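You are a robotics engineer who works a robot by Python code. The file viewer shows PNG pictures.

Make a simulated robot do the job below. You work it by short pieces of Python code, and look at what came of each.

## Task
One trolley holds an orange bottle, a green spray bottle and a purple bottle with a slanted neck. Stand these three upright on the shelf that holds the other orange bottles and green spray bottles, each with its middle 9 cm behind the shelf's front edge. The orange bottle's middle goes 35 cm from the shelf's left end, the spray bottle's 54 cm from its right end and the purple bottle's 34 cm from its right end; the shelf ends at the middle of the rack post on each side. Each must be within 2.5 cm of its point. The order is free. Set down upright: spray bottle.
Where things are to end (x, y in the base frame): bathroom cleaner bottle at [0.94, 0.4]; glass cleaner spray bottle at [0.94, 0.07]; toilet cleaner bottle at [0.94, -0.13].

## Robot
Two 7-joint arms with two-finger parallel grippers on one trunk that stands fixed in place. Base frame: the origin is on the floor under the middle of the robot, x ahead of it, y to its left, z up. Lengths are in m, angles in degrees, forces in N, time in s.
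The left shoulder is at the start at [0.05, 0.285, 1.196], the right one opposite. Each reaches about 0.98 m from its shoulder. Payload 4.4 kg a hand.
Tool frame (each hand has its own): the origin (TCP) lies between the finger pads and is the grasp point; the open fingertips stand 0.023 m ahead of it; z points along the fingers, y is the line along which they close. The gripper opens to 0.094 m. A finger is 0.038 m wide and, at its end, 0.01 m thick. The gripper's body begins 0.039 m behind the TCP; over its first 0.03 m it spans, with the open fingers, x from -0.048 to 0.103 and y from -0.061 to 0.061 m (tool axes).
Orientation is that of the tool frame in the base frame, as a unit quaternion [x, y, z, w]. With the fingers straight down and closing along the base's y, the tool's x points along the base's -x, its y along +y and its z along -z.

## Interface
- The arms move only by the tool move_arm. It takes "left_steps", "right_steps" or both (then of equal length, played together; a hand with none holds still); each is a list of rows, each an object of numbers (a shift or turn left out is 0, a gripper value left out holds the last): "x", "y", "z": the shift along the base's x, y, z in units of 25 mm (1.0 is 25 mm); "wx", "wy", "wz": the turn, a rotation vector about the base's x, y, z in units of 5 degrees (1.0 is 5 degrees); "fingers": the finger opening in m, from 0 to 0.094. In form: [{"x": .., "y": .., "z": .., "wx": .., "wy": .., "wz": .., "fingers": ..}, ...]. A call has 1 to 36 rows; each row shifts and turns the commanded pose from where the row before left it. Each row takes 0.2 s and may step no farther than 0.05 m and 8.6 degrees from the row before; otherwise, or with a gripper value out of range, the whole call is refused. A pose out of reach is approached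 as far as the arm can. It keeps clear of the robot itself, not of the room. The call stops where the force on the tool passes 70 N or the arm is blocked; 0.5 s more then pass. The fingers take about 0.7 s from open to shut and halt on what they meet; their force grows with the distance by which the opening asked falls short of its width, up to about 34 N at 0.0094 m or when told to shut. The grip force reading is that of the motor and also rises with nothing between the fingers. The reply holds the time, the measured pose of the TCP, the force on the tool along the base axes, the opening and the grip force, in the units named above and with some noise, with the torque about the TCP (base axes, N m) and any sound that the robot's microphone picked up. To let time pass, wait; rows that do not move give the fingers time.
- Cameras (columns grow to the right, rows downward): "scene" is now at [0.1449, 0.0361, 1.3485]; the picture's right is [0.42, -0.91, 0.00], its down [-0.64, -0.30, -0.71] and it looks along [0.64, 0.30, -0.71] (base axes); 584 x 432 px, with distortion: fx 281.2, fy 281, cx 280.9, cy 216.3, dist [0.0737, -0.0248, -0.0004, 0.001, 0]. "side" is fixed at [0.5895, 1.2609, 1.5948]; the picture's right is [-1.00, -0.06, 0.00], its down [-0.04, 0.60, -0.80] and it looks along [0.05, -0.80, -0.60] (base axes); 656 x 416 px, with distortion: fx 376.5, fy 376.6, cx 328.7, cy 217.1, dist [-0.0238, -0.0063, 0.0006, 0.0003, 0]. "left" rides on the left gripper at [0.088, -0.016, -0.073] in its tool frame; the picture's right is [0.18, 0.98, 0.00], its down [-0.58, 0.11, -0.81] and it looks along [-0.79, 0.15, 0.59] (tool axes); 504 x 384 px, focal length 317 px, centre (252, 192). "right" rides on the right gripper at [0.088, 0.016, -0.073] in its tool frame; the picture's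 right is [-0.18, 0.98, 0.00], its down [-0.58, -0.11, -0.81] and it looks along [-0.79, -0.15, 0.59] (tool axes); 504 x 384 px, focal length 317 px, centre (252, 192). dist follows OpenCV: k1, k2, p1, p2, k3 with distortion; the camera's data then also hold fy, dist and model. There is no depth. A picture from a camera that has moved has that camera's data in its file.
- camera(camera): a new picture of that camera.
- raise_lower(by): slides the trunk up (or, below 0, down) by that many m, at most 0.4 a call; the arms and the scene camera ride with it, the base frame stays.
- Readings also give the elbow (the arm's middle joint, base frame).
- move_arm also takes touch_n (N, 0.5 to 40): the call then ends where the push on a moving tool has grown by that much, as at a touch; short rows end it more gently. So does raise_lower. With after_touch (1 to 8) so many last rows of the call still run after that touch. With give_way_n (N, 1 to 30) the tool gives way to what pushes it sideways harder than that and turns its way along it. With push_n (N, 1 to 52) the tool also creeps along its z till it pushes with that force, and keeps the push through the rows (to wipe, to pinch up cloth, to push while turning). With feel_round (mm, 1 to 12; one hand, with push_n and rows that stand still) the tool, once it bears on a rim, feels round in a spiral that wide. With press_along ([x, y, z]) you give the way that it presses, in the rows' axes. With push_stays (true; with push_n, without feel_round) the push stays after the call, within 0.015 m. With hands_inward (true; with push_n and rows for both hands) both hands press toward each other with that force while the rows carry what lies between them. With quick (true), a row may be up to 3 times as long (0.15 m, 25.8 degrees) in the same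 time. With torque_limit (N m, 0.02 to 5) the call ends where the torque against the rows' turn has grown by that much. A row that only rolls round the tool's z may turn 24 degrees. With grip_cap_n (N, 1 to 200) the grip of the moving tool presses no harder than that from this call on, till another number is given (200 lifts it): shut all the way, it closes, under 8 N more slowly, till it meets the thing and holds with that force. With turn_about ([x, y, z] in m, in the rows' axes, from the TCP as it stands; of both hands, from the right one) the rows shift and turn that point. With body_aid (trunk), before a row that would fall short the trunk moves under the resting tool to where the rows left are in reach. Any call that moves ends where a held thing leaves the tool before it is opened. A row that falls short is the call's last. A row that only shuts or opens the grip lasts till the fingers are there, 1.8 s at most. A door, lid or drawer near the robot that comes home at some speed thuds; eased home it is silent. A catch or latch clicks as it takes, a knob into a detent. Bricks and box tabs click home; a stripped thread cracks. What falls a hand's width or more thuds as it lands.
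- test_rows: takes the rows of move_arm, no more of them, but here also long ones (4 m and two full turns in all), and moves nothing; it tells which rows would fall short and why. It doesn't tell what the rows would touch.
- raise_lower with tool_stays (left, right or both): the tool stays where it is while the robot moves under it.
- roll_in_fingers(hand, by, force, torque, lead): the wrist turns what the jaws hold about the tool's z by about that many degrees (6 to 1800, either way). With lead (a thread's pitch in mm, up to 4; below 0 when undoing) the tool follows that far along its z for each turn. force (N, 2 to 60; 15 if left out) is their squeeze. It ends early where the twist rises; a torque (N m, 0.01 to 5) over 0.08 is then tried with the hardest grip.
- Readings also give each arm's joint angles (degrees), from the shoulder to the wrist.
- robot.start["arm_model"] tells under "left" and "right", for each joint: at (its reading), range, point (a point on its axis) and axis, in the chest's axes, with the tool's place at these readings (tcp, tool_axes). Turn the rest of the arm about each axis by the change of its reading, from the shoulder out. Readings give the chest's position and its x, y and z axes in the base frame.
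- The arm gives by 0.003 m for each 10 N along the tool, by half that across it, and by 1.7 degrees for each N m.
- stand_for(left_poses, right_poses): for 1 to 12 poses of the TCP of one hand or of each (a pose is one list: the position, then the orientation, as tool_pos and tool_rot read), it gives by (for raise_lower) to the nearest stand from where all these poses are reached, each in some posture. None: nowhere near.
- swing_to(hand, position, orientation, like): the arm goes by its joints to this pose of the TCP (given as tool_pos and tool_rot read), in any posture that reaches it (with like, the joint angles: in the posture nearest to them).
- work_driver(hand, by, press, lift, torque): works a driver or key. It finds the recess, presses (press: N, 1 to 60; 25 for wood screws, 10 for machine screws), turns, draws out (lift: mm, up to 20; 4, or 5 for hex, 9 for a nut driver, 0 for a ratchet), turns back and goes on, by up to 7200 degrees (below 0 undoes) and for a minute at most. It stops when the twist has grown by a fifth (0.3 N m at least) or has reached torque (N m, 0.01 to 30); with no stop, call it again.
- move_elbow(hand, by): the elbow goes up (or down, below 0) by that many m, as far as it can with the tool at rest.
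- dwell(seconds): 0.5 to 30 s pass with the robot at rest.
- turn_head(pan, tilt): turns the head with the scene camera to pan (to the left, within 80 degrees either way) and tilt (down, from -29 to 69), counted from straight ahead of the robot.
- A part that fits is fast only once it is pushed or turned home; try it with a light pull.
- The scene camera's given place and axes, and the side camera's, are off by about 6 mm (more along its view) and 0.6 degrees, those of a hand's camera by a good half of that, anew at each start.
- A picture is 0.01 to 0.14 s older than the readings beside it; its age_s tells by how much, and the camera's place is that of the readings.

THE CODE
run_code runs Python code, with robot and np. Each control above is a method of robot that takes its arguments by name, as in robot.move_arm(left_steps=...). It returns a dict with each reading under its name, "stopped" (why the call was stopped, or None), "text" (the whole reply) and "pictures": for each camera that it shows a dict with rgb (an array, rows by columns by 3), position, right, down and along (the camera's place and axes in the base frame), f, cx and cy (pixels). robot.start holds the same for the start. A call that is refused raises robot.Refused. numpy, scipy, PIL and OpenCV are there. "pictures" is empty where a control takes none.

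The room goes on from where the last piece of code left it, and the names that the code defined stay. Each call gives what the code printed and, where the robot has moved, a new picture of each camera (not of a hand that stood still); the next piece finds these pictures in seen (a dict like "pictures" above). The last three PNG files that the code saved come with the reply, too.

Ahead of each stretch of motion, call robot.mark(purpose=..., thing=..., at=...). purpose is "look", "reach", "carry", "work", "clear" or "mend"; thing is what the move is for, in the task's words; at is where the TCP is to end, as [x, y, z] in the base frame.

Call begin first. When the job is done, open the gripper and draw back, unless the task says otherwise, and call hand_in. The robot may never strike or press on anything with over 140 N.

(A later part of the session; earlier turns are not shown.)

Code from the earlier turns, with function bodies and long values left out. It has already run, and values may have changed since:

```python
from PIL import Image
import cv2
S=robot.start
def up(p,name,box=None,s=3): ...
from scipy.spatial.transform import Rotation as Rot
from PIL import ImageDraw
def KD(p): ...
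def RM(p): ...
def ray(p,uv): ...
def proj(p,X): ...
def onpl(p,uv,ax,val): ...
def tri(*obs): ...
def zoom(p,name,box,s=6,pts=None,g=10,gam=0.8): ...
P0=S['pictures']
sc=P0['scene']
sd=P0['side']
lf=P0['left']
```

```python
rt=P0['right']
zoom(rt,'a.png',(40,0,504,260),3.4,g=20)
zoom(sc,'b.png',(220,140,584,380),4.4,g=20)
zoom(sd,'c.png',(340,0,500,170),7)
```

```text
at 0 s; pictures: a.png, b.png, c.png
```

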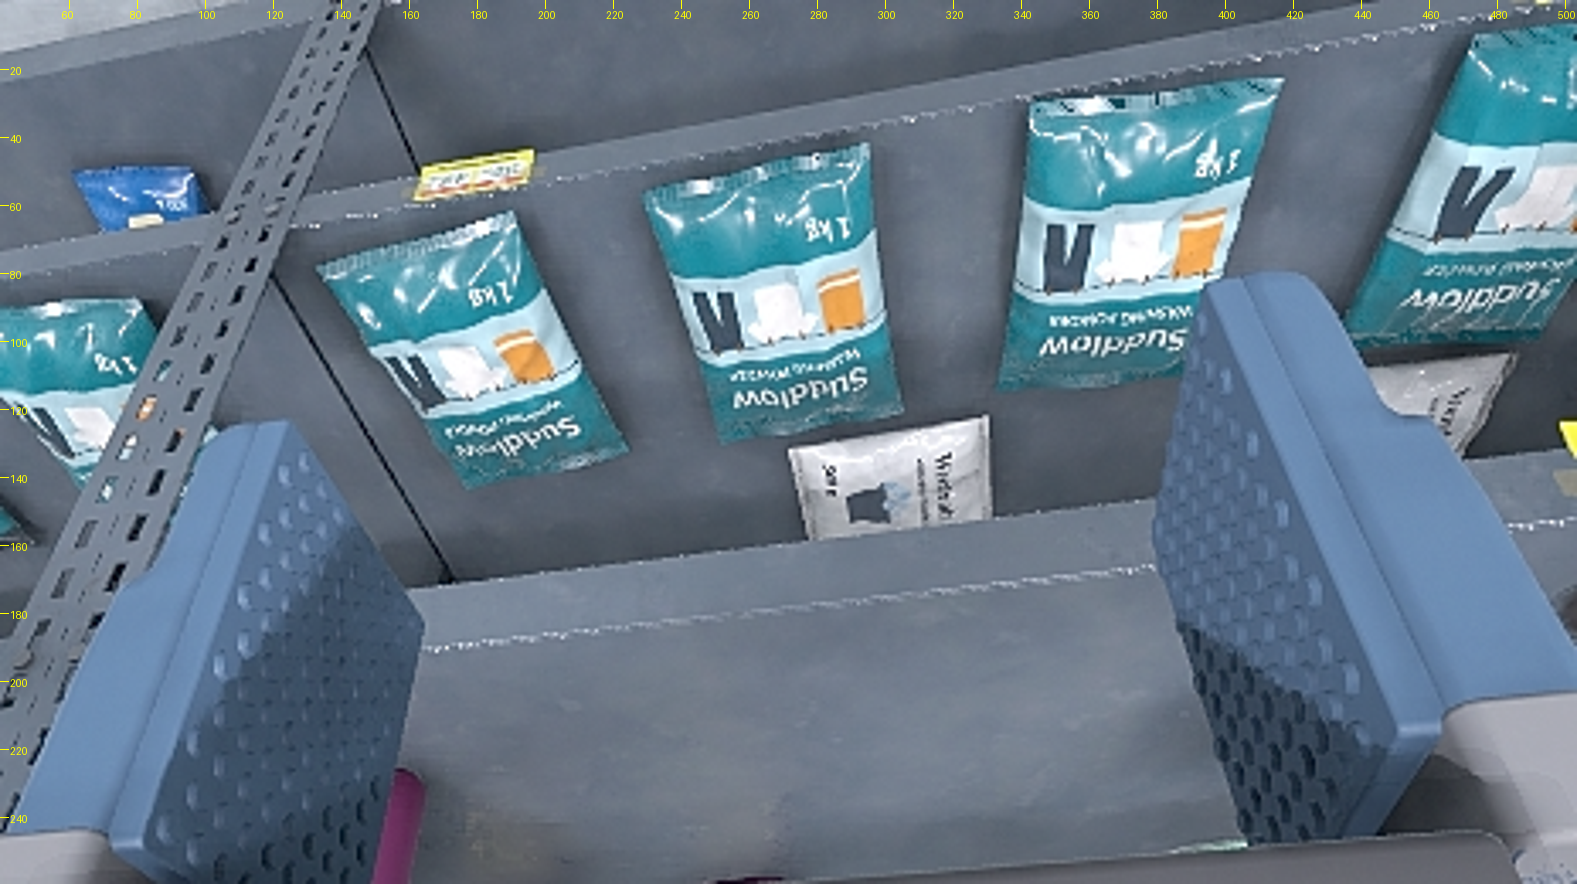

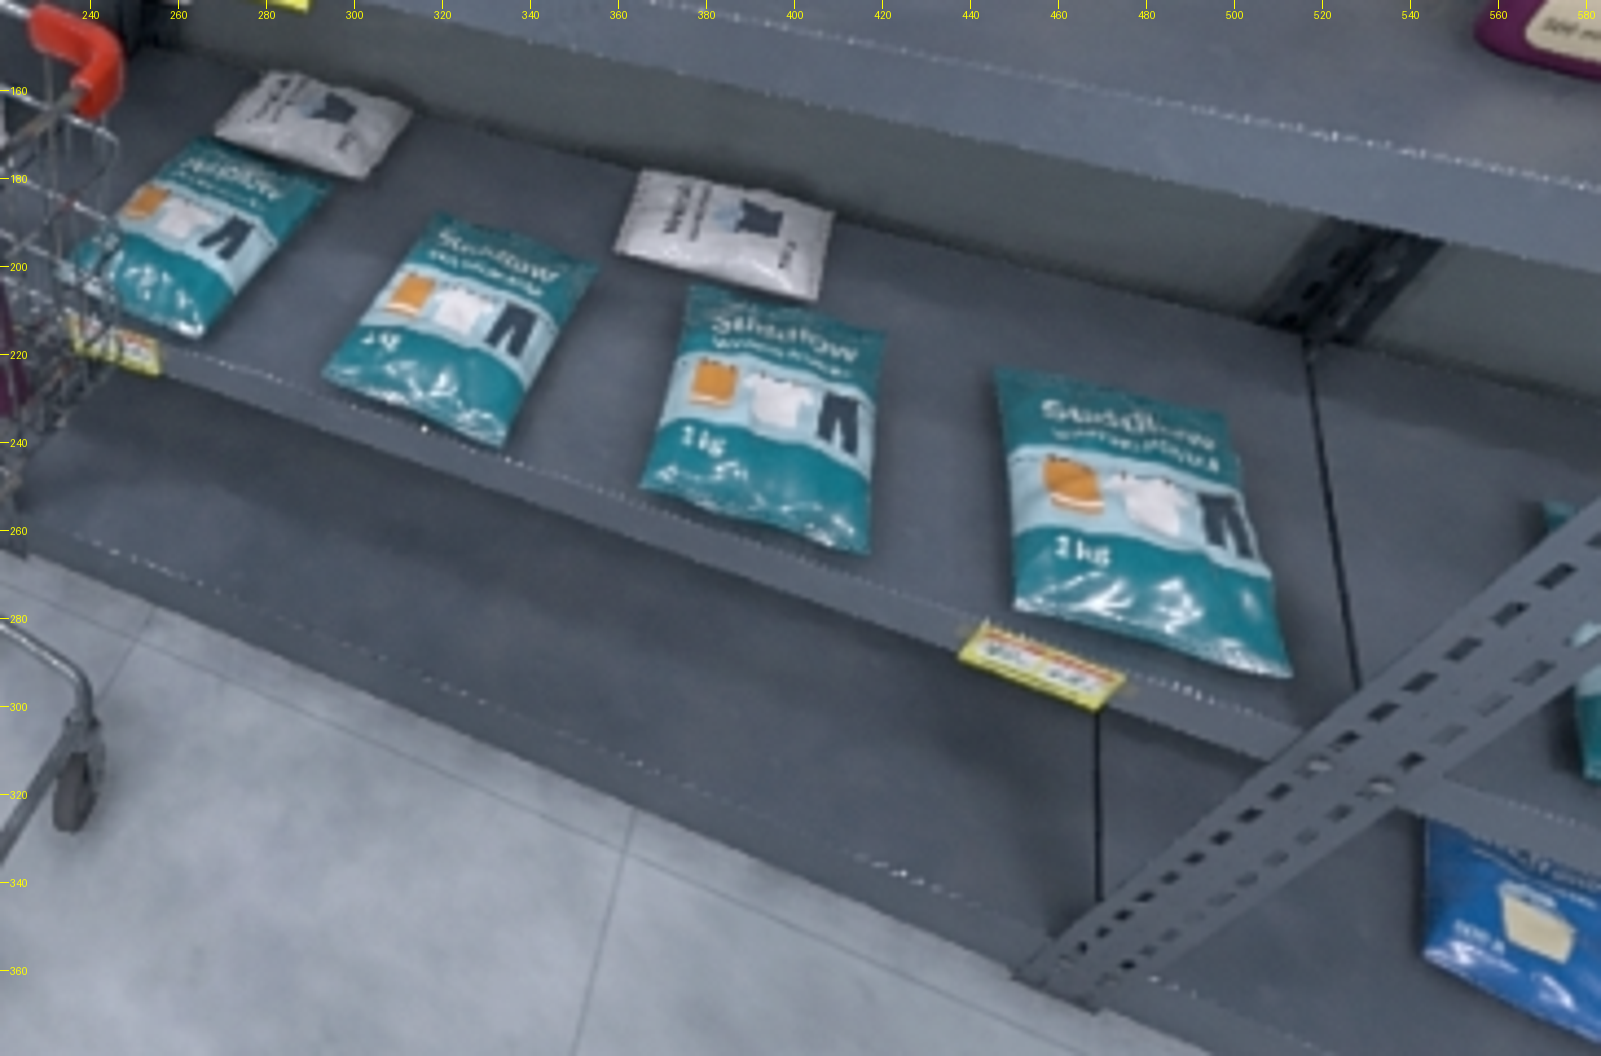

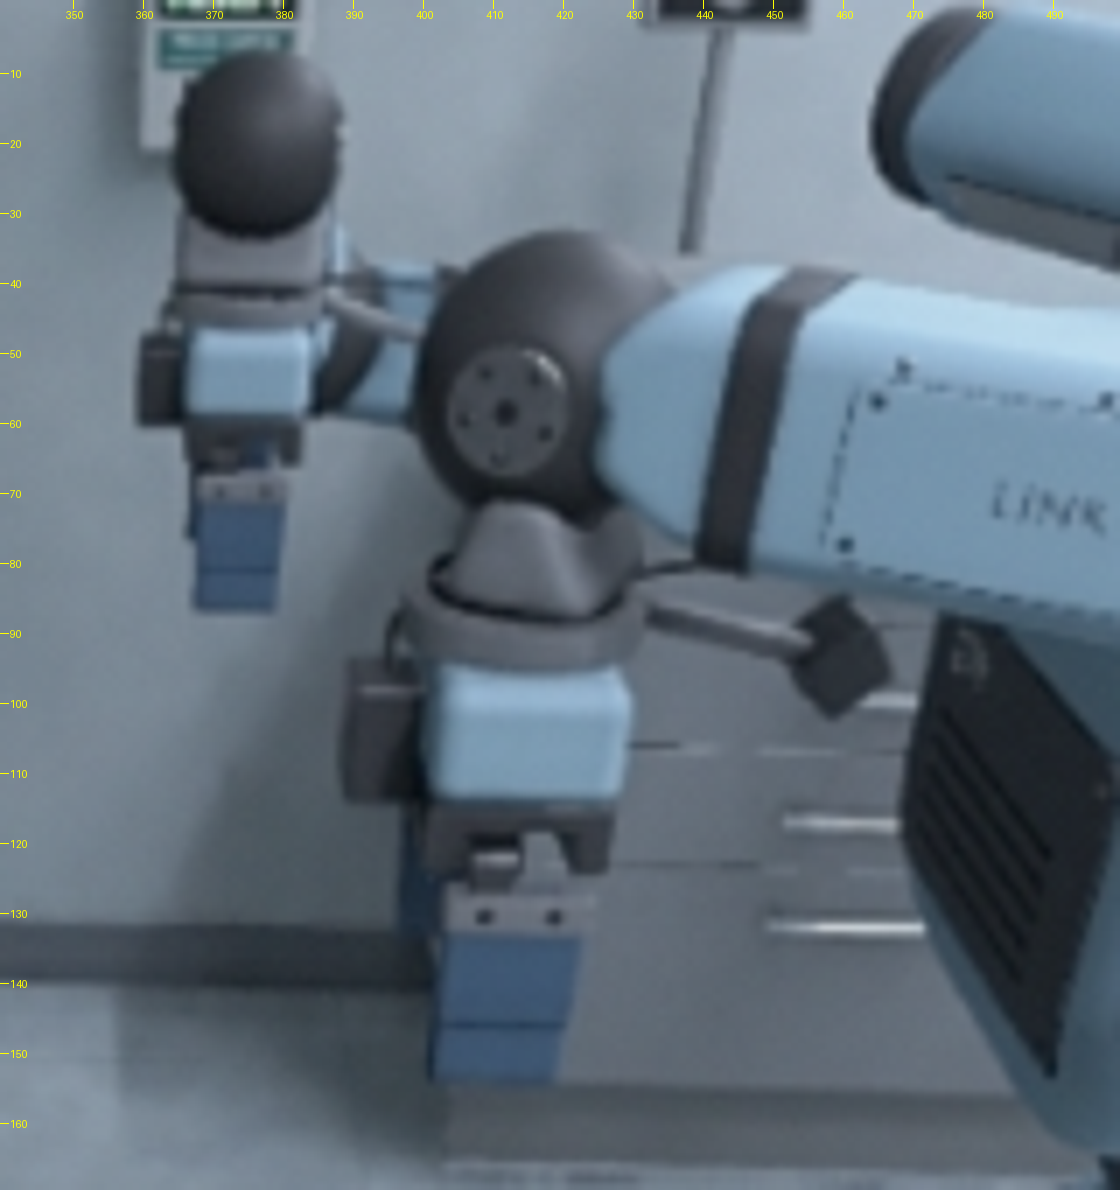

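```python
from scipy.optimize import least_squares
cams={'sc':sc,'sd':sd,'lf':lf,'rt':rt}
F={
'b4':{'rt':(193.6,104.5),'sc':(463.1,249.5),'sd':(278.5,163)},
'b3':{'rt':(286.9,88.3),'sc':(381.8,226.8),'sd':(268,197)},
'b2':{'rt':(392.1,71),'sc':(312.9,206.3),'sd':(259.5,232),'lf':(142.3,85.5)},
'b1':{'sc':(252.7,185.2),'sd':(246,280),'lf':(242.1,105.1)},
'tagTL':{'sc':(252.7,114),'lf':(194,180.5)},
'tagBR':{'sc':(289.3,142),'lf':(132.5,147.3),'rt':(498,123.5)},
'tagBL':{'sc':(253,132),'lf':(197.5,156)},
'posBR':{'sc':(220,173),'lf':(268.5,96)},
'posTR':{'sc':(202.5,77.5),'lf':(276,223),'sd':(235,240)},
'stain':{'sc':(289.5,110),'sd':(231.5,206),'lf':(146,197)},
'rRs':{'sc':(238,160),'sd':(298,244.5),'lf':(193,95)},
'rRf':{'sc':(226.5,143),'sd':(269.5,263.5),'lf':(233.5,131.5)},
'rLf':{'sc':(195,131),'sd':(250.5,302),'lf':(301,149)},
'ptip':{'sd':(320.5,283),'lf':(260.5,53.5)},
'noz':{'sc':(180.5,227.5),'sd':(337,354.5)},
'trig':{'sc':(177.5,240.5),'sd':(354,349.5)},
'sicon':{'sc':(151.5,274),'sd':(402,339.5)},
'tub':{'sc':(126.5,261.5),'sd':(405.5,371)},
'icon2':{'sc':(339.5,94),'sd':(234.5,163.5)},
'tag2':{'sc':(437.3,288.5),'rt':(196.5,43.5)},
'tag2b':{'sc':(475,293),'rt':(161.5,58.5)},
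'wb':{'sc':(405.3,207.5),'rt':(271.5,131.5)},
'wb2':{'sc':(358.7,196),'rt':(330.3,122)},
}
known=[('sd',(409.8,154),(0.4572,0.5479,1.2241)),('sd',(373,86.7),(0.5106,0.0445,1.2013)),('sc',(410,102),(0.4916,0.0395,1.2013)),('sc',(523.5,119),(0.4916,-0.0645,1.2013))]
def adj(p,v):
    q=dict(p); M=RM(p); dR=Rot.from_rotvec(v[3:]).as_matrix()
    M2=dR@M; q['right'],q['down'],q['along']=M2; q['position']=np.array(p['position'])+M.T@v[:3]; return q
names=list(F); cn=list(cams)
X0=np.array([tri(*[(cams[c],uv) for c,uv in F[n].items()])[0] for n in names])
def res(z):
    C={c:adj(cams[c],z[6*i:6*i+6]) for i,c in enumerate(cn)}
    X=z[24:].reshape(-1,3); r=[]
    for n,x in zip(names,X):
        for c,uv in F[n].items(): r+=list((proj(C[c],x)[0]-uv)/0.7)
    for c,uv,x in known: r+=list((proj(C[c],x)[0]-uv)/1.5)
    for i,c in enumerate(cn):
        k=1 if c in('sc','sd') else .6
        r+=list(z[6*i:6*i+3]/(k*np.array([.004,.004,.007])))+list(z[6*i+3:6*i+6]/(k*np.radians(.45)))
    return np.array(r)
o=least_squares(res,np.r_[np.zeros(24),X0.ravel()],loss='soft_l1')
CV={c:o.x[6*i:6*i+6] for i,c in enumerate(cn)}
for c in cn: print(c,(CV[c][:3]*1000).round(1),np.degrees(CV[c][3:]).round(2))
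C={c:adj(cams[c],CV[c]) for c in cn}
for n,x in zip(names,o.x[24:].reshape(-1,3)): print(n,x.round(3),[(proj(C[c],x)[0]-uv).round(1).tolist() for c,uv in F[n].items()])
for c,uv,x in known: print(c,proj(C[c],x)[0]-uv)
for c,uvs in {'sc':[(212,106),(232,110),(342,134),(368,138.5),(413,148.5),(523,170.5)],'rt':[(166,190),(280,177),(376,166.5)],'lf':[(200,181),(260,188)]}.items():
    for uv in uvs: print(c,onpl(C[c],uv,0,0.85).round(3))
```

```text
sc [2.3 8.1 8.6] [0.13 0.1  0.59]
sd [  1.6 -11.    5. ] [ 1.1  -0.17 -0.56]
lf [6.8 1.5 1.1] [-0.02  0.19  0.26]
rt [-0.9 -1.  -4.9] [-0.34  0.04  0.16]
b4 [ 0.908 -0.242  0.628] [[-0.1, -0.2], [0.3, -1.7], [0.4, 20.3]]
b3 [0.915 0.    0.611] [[0.0, -0.1], [0.8, -1.4], [0.7, 20.6]]
b2 [0.908 0.253 0.619] [[1.2, -0.0], [1.2, -2.3], [-0.9, 25.8], [-16.2, -2.8]]
b1 [0.89  0.506 0.669] [[-0.3, -7.3], [0.2, 23.1], [-17.4, -0.0]]
tagTL [0.849 0.459 0.95 ] [[0.0, -0.1], [0.0, -0.1]]
tagBR [0.84  0.337 0.895] [[-1.0, -0.6], [-0.1, -0.0], [-0.3, -0.1]]
tagBL [0.842 0.459 0.895] [[-0.1, 0.2], [-0.1, 0.1]]
posBR [0.816 0.601 0.707] [[-0.6, 0.7], [-0.2, 0.4]]
posTR [0.841 0.613 1.029] [[0.7, -0.1], [0.6, -0.3], [-0.1, -0.5]]
stain [0.924 0.369 0.948] [[1.0, 0.5], [0.2, -1.3], [1.8, 0.1]]
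rRs [0.723 0.443 0.866] [[0.1, 1.0], [0.4, -0.2], [0.2, 0.5]]
rRf [0.792 0.524 0.866] [[1.3, 0.3], [0.4, -0.2], [0.6, 0.2]]
rLf [0.813 0.663 0.866] [[0.4, -1.0], [1.0, 1.2], [-0.2, 0.2]]
ptip [0.653 0.547 0.819] [[-0.3, -0.2], [0.1, -0.1]]
noz [0.602 0.633 0.608] [[0.0, -0.0], [0.0, 0.0]]
trig [0.553 0.609 0.601] [[-0.3, 0.3], [-0.4, -0.2]]
sicon [0.411 0.579 0.617] [[-0.4, 0.3], [-0.6, -0.2]]
tub [0.413 0.68  0.617] [[-0.7, 0.4], [-1.3, -0.2]]
icon2 [0.942 0.231 1.013] [[-0.3, 0.7], [-0.3, -1.6]]
tag2 [ 0.813 -0.216  0.51 ] [[-0.4, -0.1], [-0.3, 0.1]]
tag2b [ 0.816 -0.306  0.548] [[-0.4, -0.0], [-0.4, 0.1]]
wb [ 1.081 -0.06   0.581] [[0.1, 0.0], [0.1, -0.0]]
wb2 [1.092 0.118 0.563] [[0.5, 0.3], [0.4, 0.1]]
sd [ 0.65537332 -0.52853317]
sd [ 0.42718153 -3.43193384]
sc [ 0.16885512 -0.1339917 ]
sc [-0.32310831  0.69563583]
sc [0.85  0.607 0.944]
sc [0.85  0.533 0.946]
sc [0.85  0.183 0.951]
sc [0.85  0.114 0.954]
sc [0.85  0.003 0.953]
sc [ 0.85  -0.222  0.955]
rt [ 0.85  -0.237  0.949]
rt [ 0.85  -0.027  0.948]
rt [0.85  0.134 0.949]
lf [0.85  0.47  0.949]
lf [0.85  0.586 0.949]
at 0 s; pictures: none, as the robot has not moved
```

```python
F['b4']['sd']=(268.5,197.5);F['b3']['sd']=(259.5,232);F['b2']['sd']=(246,280);del F['b1']['sd']
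X0=np.array([tri(*[(cams[c],uv) for c,uv in F[n].items()])[0] for n in names])
o=least_squares(res,np.r_[np.zeros(24),X0.ravel()],loss='soft_l1')
CV={c:o.x[6*i:6*i+6] for i,c in enumerate(cn)}
for c in cn: print(c,(CV[c][:3]*1000).round(1),np.degrees(CV[c][3:]).round(2))
C={c:adj(cams[c],CV[c]) for c in cn}
for n,x in zip(names,o.x[24:].reshape(-1,3)): print(n,x.round(3),[(proj(C[c],x)[0]-uv).round(1).tolist() for c,uv in F[n].items()])
for c,uv,x in known: print(c,proj(C[c],x)[0]-uv)
for c,uvs in {'sc':[(212,106),(232,110),(342,134),(368,138.5),(413,148.5),(523,170.5)],'rt':[(166,190),(280,177),(376,166.5)],'lf':[(200,181),(260,188)]}.items():
    for uv in uvs: print(c,onpl(C[c],uv,0,0.85).round(3))
```

```text
sc [-0.2  4.7  7.4] [ 0.32  0.05 -0.24]
sd [3.1 1.2 4.5] [ 0.09 -0.13 -0.57]
lf [1.5 2.5 4.3] [ 0.1  -0.13  0.02]
rt [-0.7 -1.5  1.5] [-0.2   0.08  0.07]
b4 [ 0.971 -0.271  0.549] [[0.1, 0.0], [0.1, 0.0], [0.1, 0.1]]
b3 [ 0.963 -0.001  0.55 ] [[0.0, -0.3], [0.1, -0.2], [-0.3, -0.1]]
b2 [0.967 0.275 0.543] [[0.1, 0.1], [-0.3, 0.2], [-1.9, -0.8], [0.0, -0.9]]
b1 [0.981 0.563 0.549] [[0.1, -0.1], [0.0, -0.1]]
tagTL [0.852 0.458 0.951] [[-0.0, 0.0], [-0.0, 0.0]]
tagBR [0.847 0.336 0.892] [[-0.4, -0.5], [-0.0, 0.0], [-0.2, -0.2]]
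tagBL [0.845 0.459 0.895] [[-0.1, 0.2], [-0.1, 0.1]]
posBR [0.819 0.601 0.709] [[-0.6, 0.7], [-0.2, 0.4]]
posTR [0.84  0.61  1.032] [[0.0, 0.3], [0.3, -0.2], [-0.3, -1.0]]
stain [0.924 0.367 0.951] [[0.7, -0.1], [0.3, -0.0], [0.4, 0.1]]
rRs [0.721 0.443 0.872] [[-0.2, 0.3], [0.4, 0.4], [-0.2, 0.5]]
rRf [0.791 0.522 0.871] [[0.8, -0.1], [0.4, 0.1], [0.3, 0.1]]
rLf [0.813 0.661 0.871] [[0.0, -0.8], [0.5, 1.0], [-0.5, 0.1]]
ptip [0.652 0.545 0.828] [[-0.4, -0.3], [0.1, -0.2]]
noz [0.6  0.63 0.62] [[0.4, -0.3], [0.4, 0.2]]
trig [0.552 0.606 0.613] [[0.1, -0.1], [0.1, 0.0]]
sicon [0.41  0.578 0.631] [[0.1, -0.1], [0.1, 0.0]]
tub [0.413 0.678 0.63 ] [[-0.5, 0.3], [-0.6, -0.1]]
icon2 [0.941 0.226 1.014] [[0.1, -0.1], [0.1, 0.2]]
tag2 [ 0.846 -0.231  0.456] [[-0.0, -0.0], [-0.0, 0.0]]
tag2b [ 0.849 -0.327  0.493] [[-0.1, -0.0], [-0.1, 0.0]]
wb [ 1.133 -0.067  0.529] [[-0.2, -0.1], [-0.2, 0.0]]
wb2 [1.134 0.121 0.522] [[0.2, 0.2], [0.2, 0.0]]
sd [-0.10932682  0.38869886]
sd [-0.09969236  0.15849184]
sc [0.15617634 0.48130764]
sc [-0.35454813  0.0883633 ]
sc [0.85  0.602 0.948]
sc [0.85  0.529 0.95 ]
sc [0.85  0.182 0.95 ]
sc [0.85  0.112 0.952]
sc [0.85  0.001 0.949]
sc [ 0.85  -0.226  0.948]
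rt [ 0.85  -0.235  0.95 ]
rt [ 0.85  -0.028  0.95 ]
rt [0.85  0.131 0.951]
lf [0.85  0.469 0.952]
lf [0.85  0.584 0.952]
at 0 s; pictures: none, as the robot has not moved
```

```python
sc,sd,lf,rt=C['sc'],C['sd'],C['lf'],C['rt']
print('upper shelf top',[onpl(sd,uv,0,.85).round(3) for uv in [(135,162),(158,137),(205,92)]])
print('upper shelf low',[onpl(sd,uv,0,.85).round(3) for uv in [(130,211),(166,164),(188,139),(235,76)]])
print('upper tag',[onpl(sd,uv,0,.845).round(3) for uv in [(260,75.5),(269.5,62),(254,36),(264,25)]])
print('post',onpl(sd,(171,143),0,.845),onpl(sd,(180,133),0,.845))
# shelf bottles
print('orange base',onpl(sc,(241,94),2,.95),onpl(sc,(262.5,95),2,.95),onpl(sc,(252,95.5),2,.95))
print('spray base',onpl(sc,(326,112),2,.95),onpl(sc,(351,117),2,.95),onpl(sc,(339,116.5),2,.95), onpl(sd,(227,185.5),2,.95))
print('purple base',onpl(sc,(458,101),2,.95),onpl(sc,(489,105.5),2,.95),onpl(sc,(556,149),2,.95),onpl(sd,(259,117),2,.95))
print('back',onpl(sc,(310,76.5),2,.95),onpl(sc,(365,89),2,.95),onpl(sc,(408,93.5),2,.95),onpl(sc,(555,115),2,.95))
for n,uv in dict(shL=(233,24),shR=(260,24),capb=(246,16),capL=(238.5,10),capR=(252.5,10),labT=(245,38.5),labB=(248,85.5),tub=(248,74.5)).items(): print(n,onpl(sc,uv,0,.935).round(3),onpl(sc,uv,0,.955).round(3))
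for n,uv in dict(L=(327,95),R=(357,95),collarb=(353,33),collart=(354,23),nose=(375,3),back=(340,11),labT=(343,77.5),labB=(338,112),liq=(350,46)).items(): print(n,onpl(sc,uv,0,.94).round(3),onpl(sc,uv,0,.96).round(3))
zoom(sd,'a.png',(0,240,220,416),6)
zoom(sd,'b.png',(400,180,656,416),5)
zoom(sc,'c.png',(0,130,200,380),5)
```

```text
upper shelf top [array([0.85 , 0.859, 1.368]), array([0.85 , 0.789, 1.369]), array([0.85 , 0.585, 1.363])]
upper shelf low [array([0.85 , 0.902, 1.324]), array([0.85 , 0.789, 1.326]), array([0.85 , 0.699, 1.323]), array([0.85 , 0.385, 1.333])]
upper tag [array([0.845, 0.157, 1.267]), array([0.845, 0.004, 1.265]), array([0.845, 0.176, 1.377]), array([0.845, 0.033, 1.38 ])]
post [0.845      0.76719923 1.34941922] [0.845      0.73158088 1.34898004]
orange base [0.96348413 0.56371689 0.95      ] [0.98676842 0.49483671 0.95      ] [0.9686222  0.52465985 0.95      ]
spray base [0.95571339 0.26270532 0.95      ] [0.95390398 0.18552945 0.95      ] [0.94327316 0.2184781  0.95      ] [0.96906846 0.2541537  0.95      ]
purple base [ 1.17939835 -0.08664276  0.95      ] [ 1.17762233 -0.16903072  0.95      ] [ 0.97447187 -0.30149913  0.95      ] [ 0.97973475 -0.31080038  0.95      ]
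back [1.20369059 0.40875021 0.95      ] [1.16877032 0.19621118 0.95      ] [1.18342644 0.05961835 0.95      ] [ 1.17533527 -0.32766013  0.95      ]
shL [0.935 0.547 1.148] [0.955 0.56  1.143]
shR [0.935 0.463 1.155] [0.955 0.474 1.151]
capb [0.935 0.504 1.169] [0.955 0.516 1.165]
capL [0.935 0.525 1.18 ] [0.955 0.538 1.176]
capR [0.935 0.483 1.183] [0.955 0.495 1.179]
labT [0.935 0.513 1.118] [0.955 0.525 1.113]
labB [0.935 0.516 0.994] [0.955 0.528 0.986]
tub [0.935 0.513 1.026] [0.955 0.525 1.018]
L [0.94  0.261 1.006] [0.96  0.267 0.998]
R [0.94  0.178 1.019] [0.96  0.182 1.011]
collarb [0.94  0.216 1.156] [0.96  0.22  1.152]
collart [0.94  0.217 1.176] [0.96  0.222 1.171]
nose [0.94  0.179 1.214] [0.96  0.182 1.211]
back [0.94  0.254 1.196] [0.96  0.26  1.192]
labT [0.94  0.223 1.057] [0.96  0.228 1.05 ]
labB [0.94  0.223 0.964] [0.96  0.227 0.955]
liq [0.94  0.218 1.13 ] [0.96  0.223 1.124]
at 0 s; pictures: a.png, b.png, c.png
```

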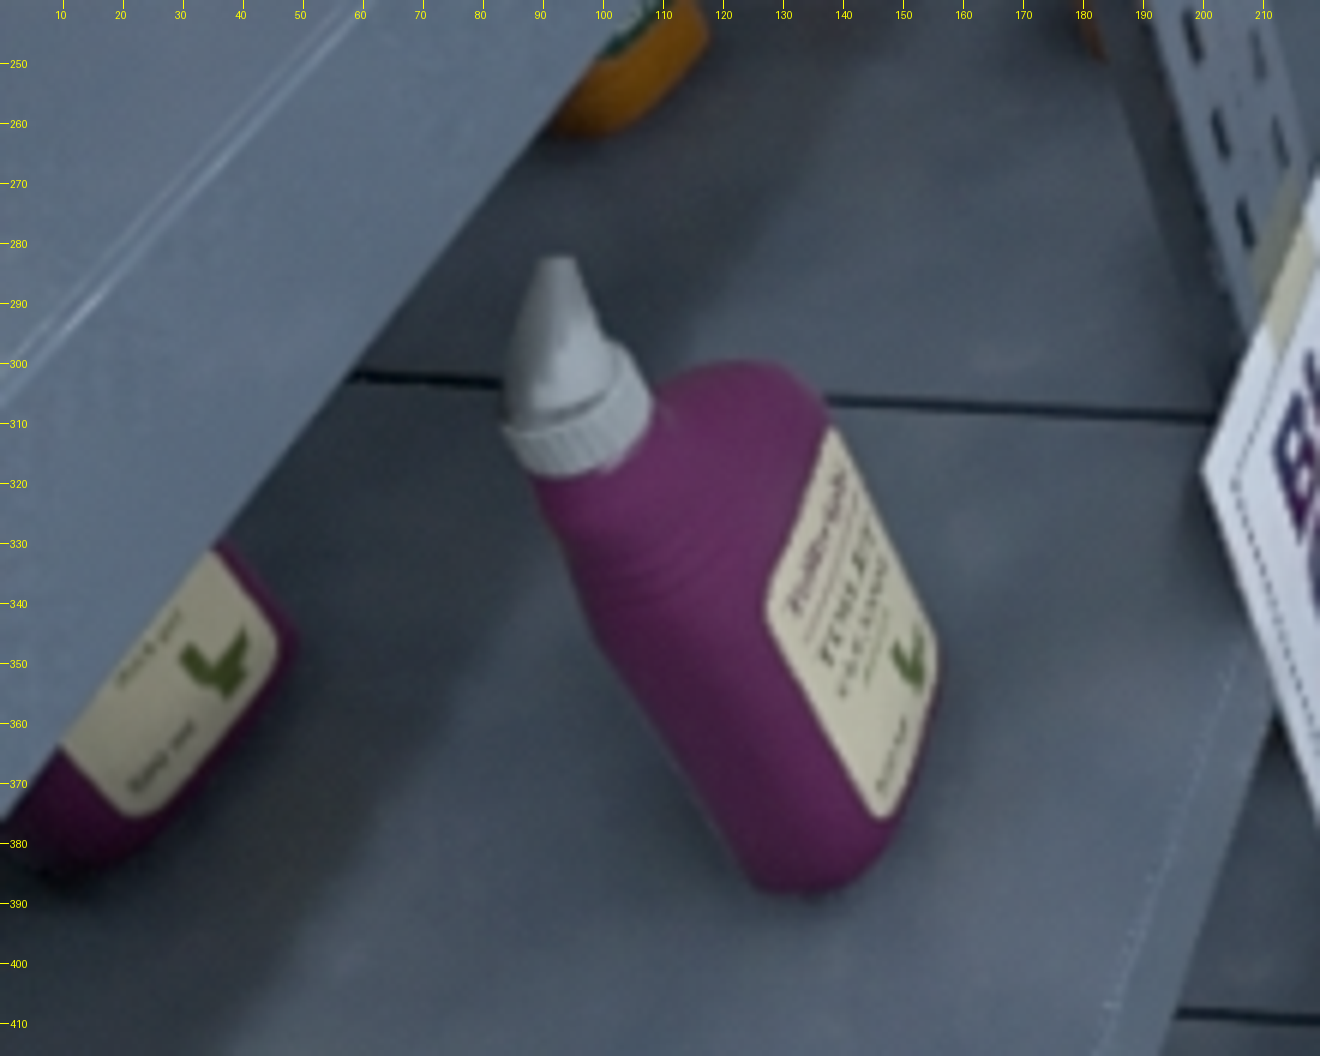

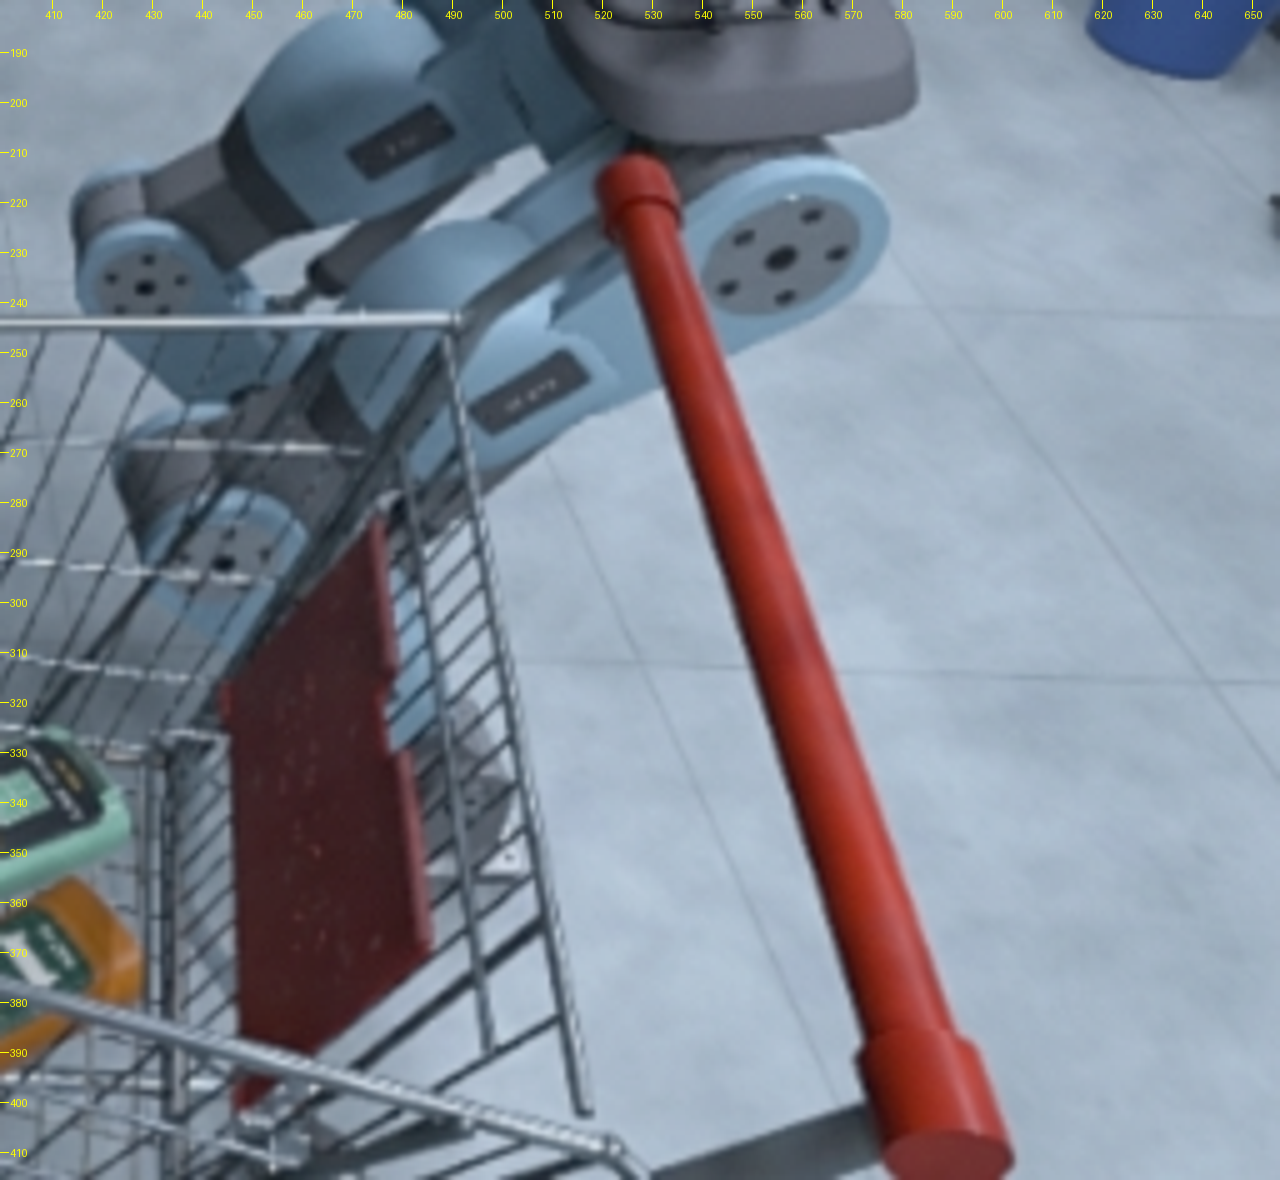

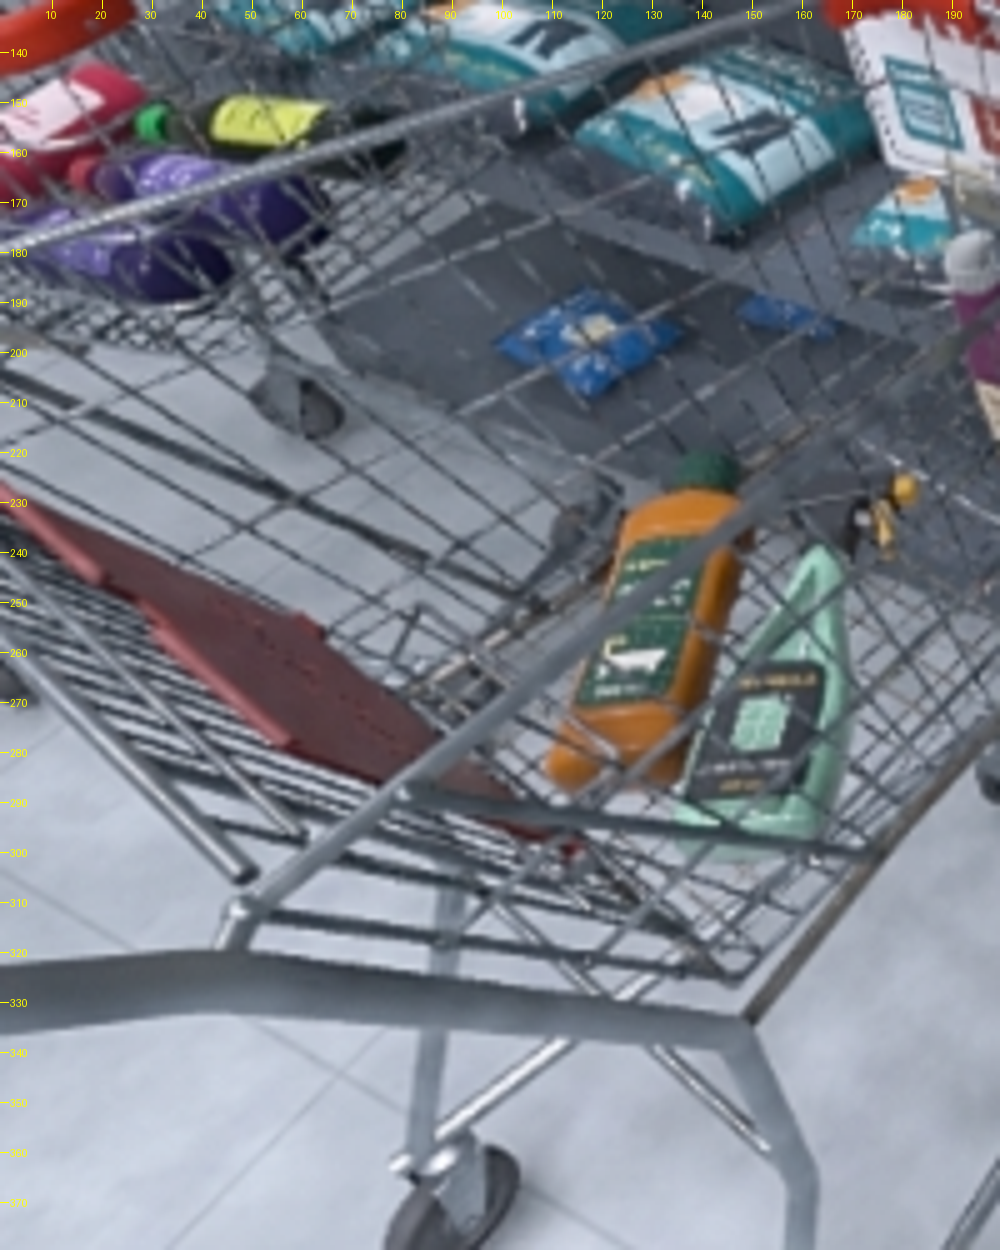

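```python
print('rim RR',tri((sc,(47,310.5)),(sd,(491,243))))
print('flap top R',tri((sc,(57,277.5)),(sd,(475,283))))
print('flap top L',tri((sc,(-1,226)),(sd,(485,369))))
print('flap bot R',tri((sc,(115,299)),(sd,(444.5,317))))
print('floor RR',tri((sc,(147,326)),(sd,(433,327))))
print('gate bar R',tri((sc,(49,304)),(sd,(488.5,247))))
for z in (.93,.95):print('rim RL',onpl(sd,(521,408),2,z))
for z in (1.0,1.03,1.06): print('handle',onpl(sd,(527,218),2,z),onpl(sd,(588,402),2,z))
for u in (0,20,40): print('handle strut', onpl(sc,(u,329-u*0.08),1,0.43))
for z in (.585,.595,.605): print('purple base',z,onpl(sd,(318,344),2,z).round(3),onpl(sc,(221,234),2,z).round(3))
AM=S['arm_model']
def fk(h,q,chest=None):
    m=AM[h]; ch=np.array(S['chest position'] if chest is None else chest)
    R=np.eye(3);t=np.zeros(3);pts=[];axs=[]
    for i in range(7):
        a=np.array(m['axis'][i]);a=a/np.linalg.norm(a);p=np.array(m['point'][i])
        pts.append(R@p+t+ch);axs.append(R@a)
        Ri=Rot.from_rotvec(a*np.radians(q[i]-m['at'][i])).as_matrix()
        t=R@(p-Ri@p)+t;R=R@Ri
    return R@np.array(m['tcp'])+t+ch,R@np.array(m['tool_axes']).T,np.array(pts),np.array(axs)
print(fk('left',S['left_joint angles'])[:3])
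for h in ('left','right'): print(h,[np.round(a,3) for a in fk(h,[0]*7)[:3]])
r=robot.test_rows(left_steps=[{'x':7.8,'y':2,'z':-10,'wz':-18}])
print(r)
```

```text
rim RR (array([0.1883, 0.4598, 0.9147]), [0.0004, 0.0004])
flap top R (array([0.2454, 0.5597, 0.8612]), [0.0008, 0.0008])
flap top L (array([0.2856, 0.8036, 0.8573]), [0.0016, 0.0016])
flap bot R (array([0.2933, 0.5491, 0.7054]), [0.0006, 0.0006])
floor RR (array([0.298 , 0.5005, 0.5925]), [0.0027, 0.0027])
gate bar R (array([0.1973, 0.4717, 0.9104]), [0.0004, 0.0004])
rim RL [0.27082267 0.92220513 0.93      ]
rim RL [0.28037403 0.93235924 0.95      ]
handle [0.11493523 0.45591588 1.        ] [0.19331947 0.94486237 1.        ]
handle [0.13887029 0.49661525 1.03      ] [0.21327645 0.96074732 1.03      ]
handle [0.16280534 0.53731462 1.06      ] [0.23323344 0.97663226 1.06      ]
handle strut [0.14252674 0.43       0.97447618]
handle strut [0.15432143 0.43       0.95418525]
handle strut [0.16754271 0.43       0.93131031]
purple base 0.585 [0.662 0.573 0.585] [0.655 0.509 0.585]
purple base 0.595 [0.661 0.58  0.595] [0.648 0.503 0.595]
purple base 0.605 [0.66  0.587 0.605] [0.641 0.497 0.605]
(array([0.45786316, 0.49271346, 1.24839398]), array([[-1.00000019e+00, -4.55680573e-04,  6.46524710e-04],
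       [-4.55202410e-04,  1.00000015e+00,  8.01723090e-04],
       [-6.46490069e-04,  8.01528963e-04, -9.99999555e-01]]), array([[0.0504    , 0.2116    , 1.1963    ],
       [0.0504    , 0.2872    , 1.1963    ],
       [0.05770506, 0.39968018, 1.25263894],
       [0.09411497, 0.65882875, 1.38803475],
       [0.21570215, 0.61629984, 1.40175878],
       [0.4577746 , 0.49254838, 1.4103939 ],
       [0.45780465, 0.49257047, 1.35539391]]))
left [array([0.05 , 0.287, 0.214]), array([[-1., -0., -0.],
       [-0.,  1., -0.],
       [ 0., -0., -1.]]), array([[0.05 , 0.212, 1.196],
       [0.05 , 0.287, 1.196],
       [0.05 , 0.287, 1.07 ],
       [0.07 , 0.287, 0.776],
       [0.05 , 0.287, 0.648],
       [0.05 , 0.287, 0.376],
       [0.05 , 0.287, 0.321]])]
right [array([ 0.05 , -0.283,  0.214]), array([[-1.,  0., -0.],
       [ 0.,  1., -0.],
       [ 0., -0., -1.]]), array([[ 0.05 , -0.207,  1.196],
       [ 0.05 , -0.283,  1.196],
       [ 0.05 , -0.283,  1.07 ],
       [ 0.07 , -0.283,  0.776],
       [ 0.05 , -0.283,  0.648],
       [ 0.05 , -0.283,  0.376],
       [ 0.05 , -0.283,  0.321]])]
{'stopped': None, 'text': 'every row is in reach', 'every row is in reach': '', 'pictures': {}}
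at 0 s; pictures: scene, side
```

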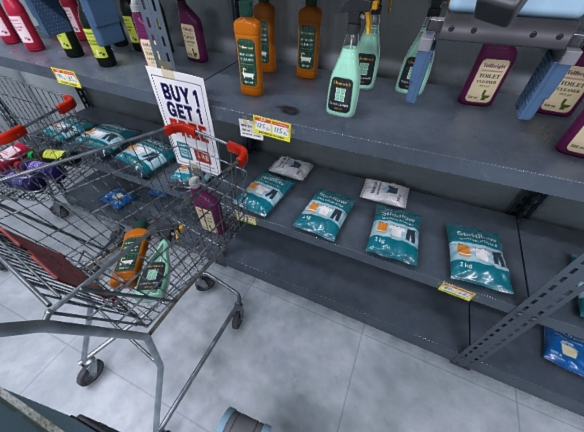

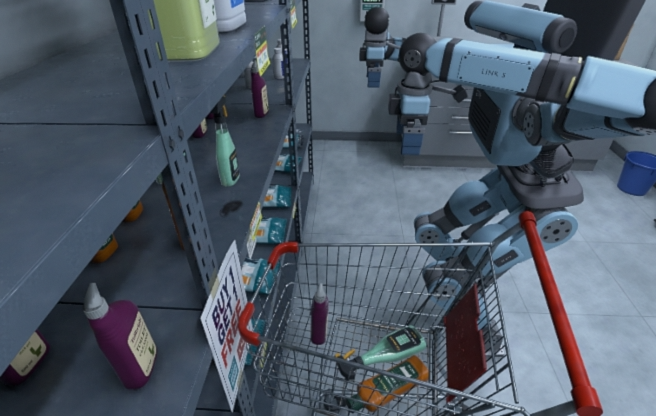

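```python
KEY={'scene':'sc','side':'sd','left':'lf','right':'rt'}
def shot(cam,n=4):
    ps=[robot.camera(camera=cam)['pictures'][cam] for _ in range(n)]
    p=dict(ps[-1]); p['rgb']=np.mean([q['rgb'].astype(float) for q in ps],0).round().astype(np.uint8)
    for k in ('position','right','down','along'): p[k]=np.mean([q[k] for q in ps],0)
    return adj(p,CV[KEY[cam]])
sc=shot('scene',6);sd=shot('side',6);lf=shot('left',4)
zoom(sc,'a.png',(100,205,200,310),11,g=5)
zoom(sd,'b.png',(325,315,440,416),11,g=5)
zoom(sc,'c.png',(180,168,236,240),14,g=5)
```

```text
at 0 s; pictures: a.png, b.png, c.png
```

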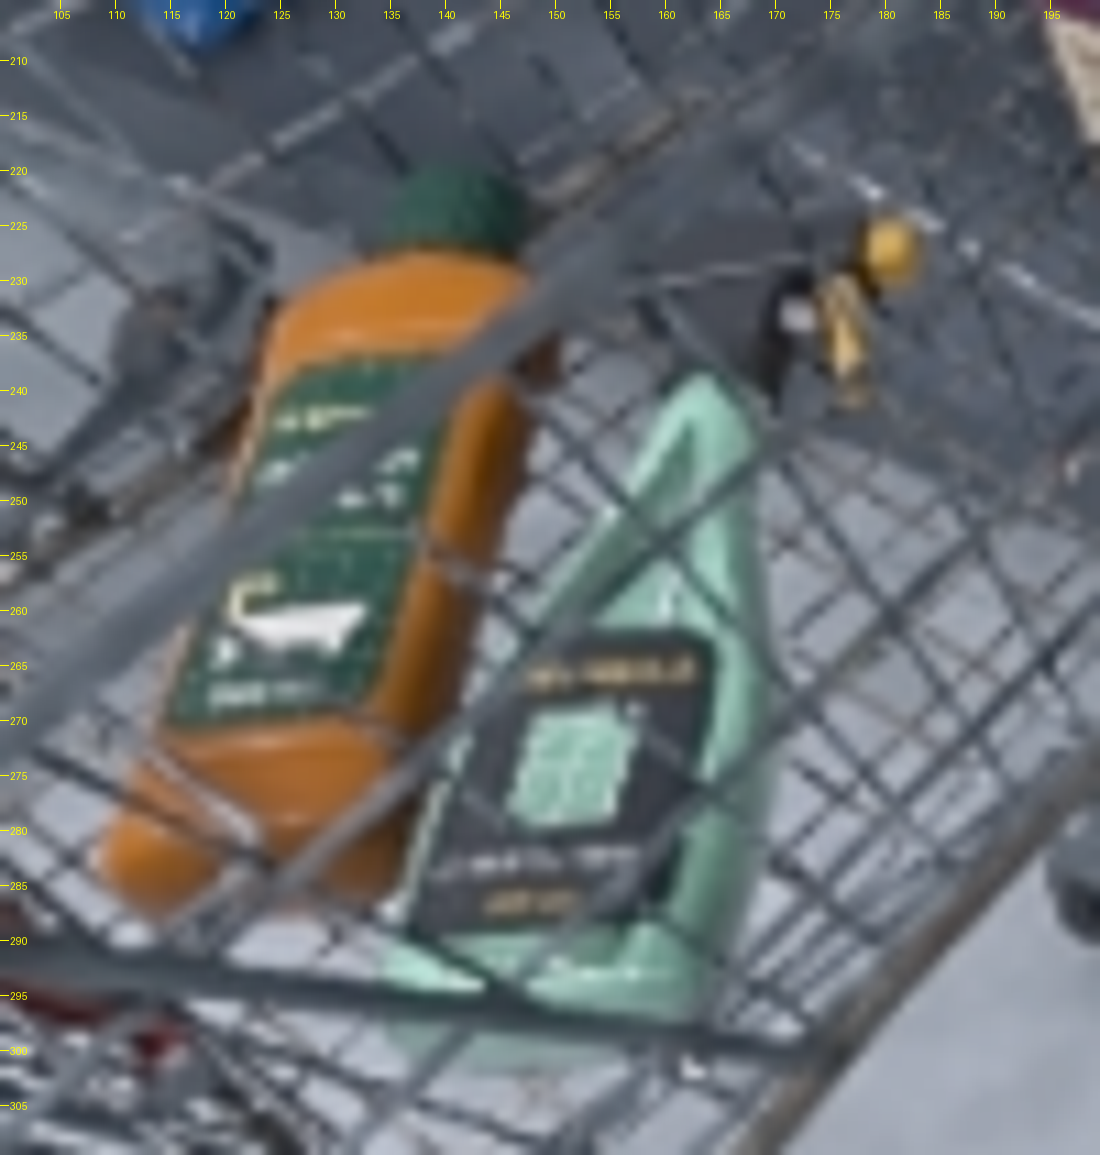

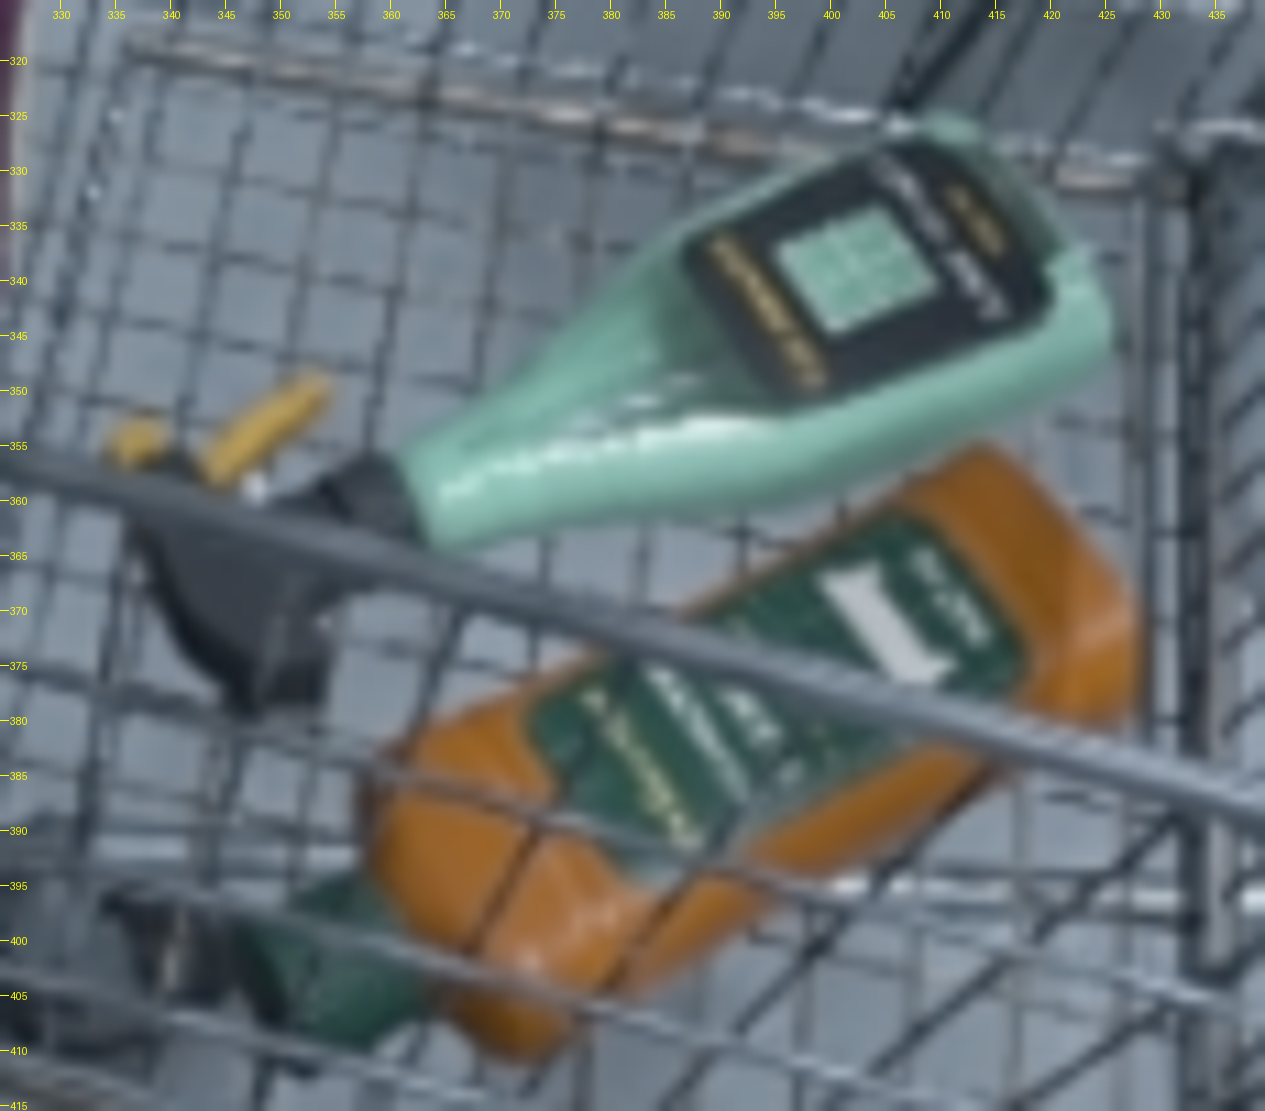

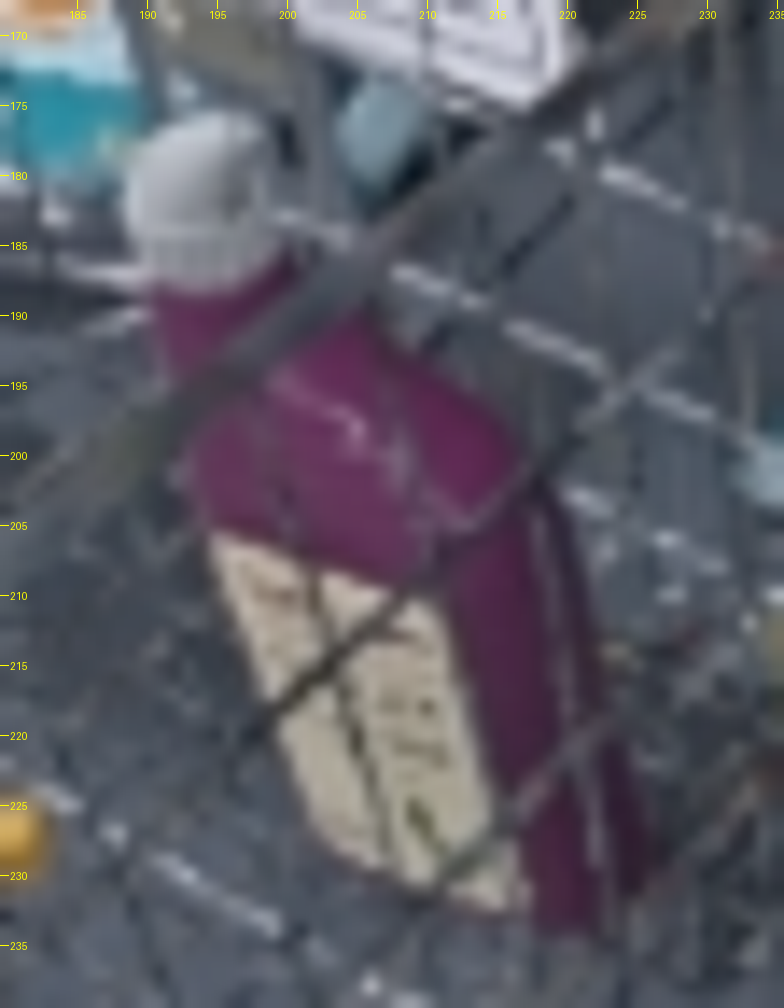

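```python
def ortho(p,O,U,V,ur,vr,res=0.0004,g=0.02,gam=0.8):
    us=np.arange(ur[0],ur[1],res);vs=np.arange(vr[1],vr[0],-res)
    uu,vv=np.meshgrid(us,vs);X=np.array(O)+uu[...,None]*np.array(U)+vv[...,None]*np.array(V)
    K,D=KD(p);c=(X-p['position'])@RM(p).T;x=c[...,0]/c[...,2];y=c[...,1]/c[...,2];r2=x*x+y*y
    k=1+D[0]*r2+D[1]*r2*r2;xd=x*k+2*D[2]*x*y+D[3]*(r2+2*x*x);yd=y*k+D[2]*(r2+2*y*y)+2*D[3]*x*y
    mx=(K[0,0]*xd+K[0,2]).astype(np.float32);my=(K[1,1]*yd+K[1,2]).astype(np.float32);mx[c[...,2]<=0]=-99
    a=cv2.remap((255*(p['rgb']/255.)**gam).astype(np.uint8),mx,my,cv2.INTER_CUBIC)
    im=Image.fromarray(a);d=ImageDraw.Draw(im)
    gu=np.arange(np.ceil(ur[0]/g)*g,ur[1],g);gv=np.arange(np.ceil(vr[0]/g)*g,vr[1],g)
    for u in gu:
        d.text(((u-ur[0])/res-10,0),'%.2f'%u,fill='yellow')
        for v in gv:
            x=(u-ur[0])/res;y=(vr[1]-v)/res;d.line([x-2,y,x+2,y],fill='cyan');d.line([x,y-2,x,y+2],fill='cyan')
    for v in gv:d.text((0,(vr[1]-v)/res-5),'%.2f'%v,fill='yellow')
    return im
def hcat(ims,name):
    W=sum(i.width for i in ims);H=max(i.height for i in ims);o=Image.new('RGB',(W,H));x=0
    for i in ims:o.paste(i,(x,0));x+=i.width
    o.save(name)
hcat([ortho(p,(0,0,.63),(1,0,0),(0,1,0),(.32,.64),(.49,.81)) for p in (sc,sd)],'a.png')
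hcat([ortho(p,(0,0,.612),(1,0,0),(0,1,0),(.32,.64),(.49,.81)) for p in (sc,sd)],'b.png')
hcat([ortho(sc,(.985,.54,.95),(0.3,-.954,0),(0,0,1),(-.07,.07),(-.02,.29)),ortho(sc,(.97,.228,.95),(0,-1,0),(0,0,1),(-.07,.07),(-.02,.29)),
 ortho(sc,(.657,.54,.59),(-.1,-1,0),(0,0,1),(-.07,.07),(-.02,.29)),ortho(lf,(.657,.54,.59),(-.1,-1,0),(0,0,1),(-.07,.07),(-.02,.29)),ortho(sd,(.657,.565,.59),(-1,0,0),(0,0,1),(-.05,.05),(-.02,.29))],'c.png')
```

```text
at 0 s; pictures: a.png, b.png, c.png
```

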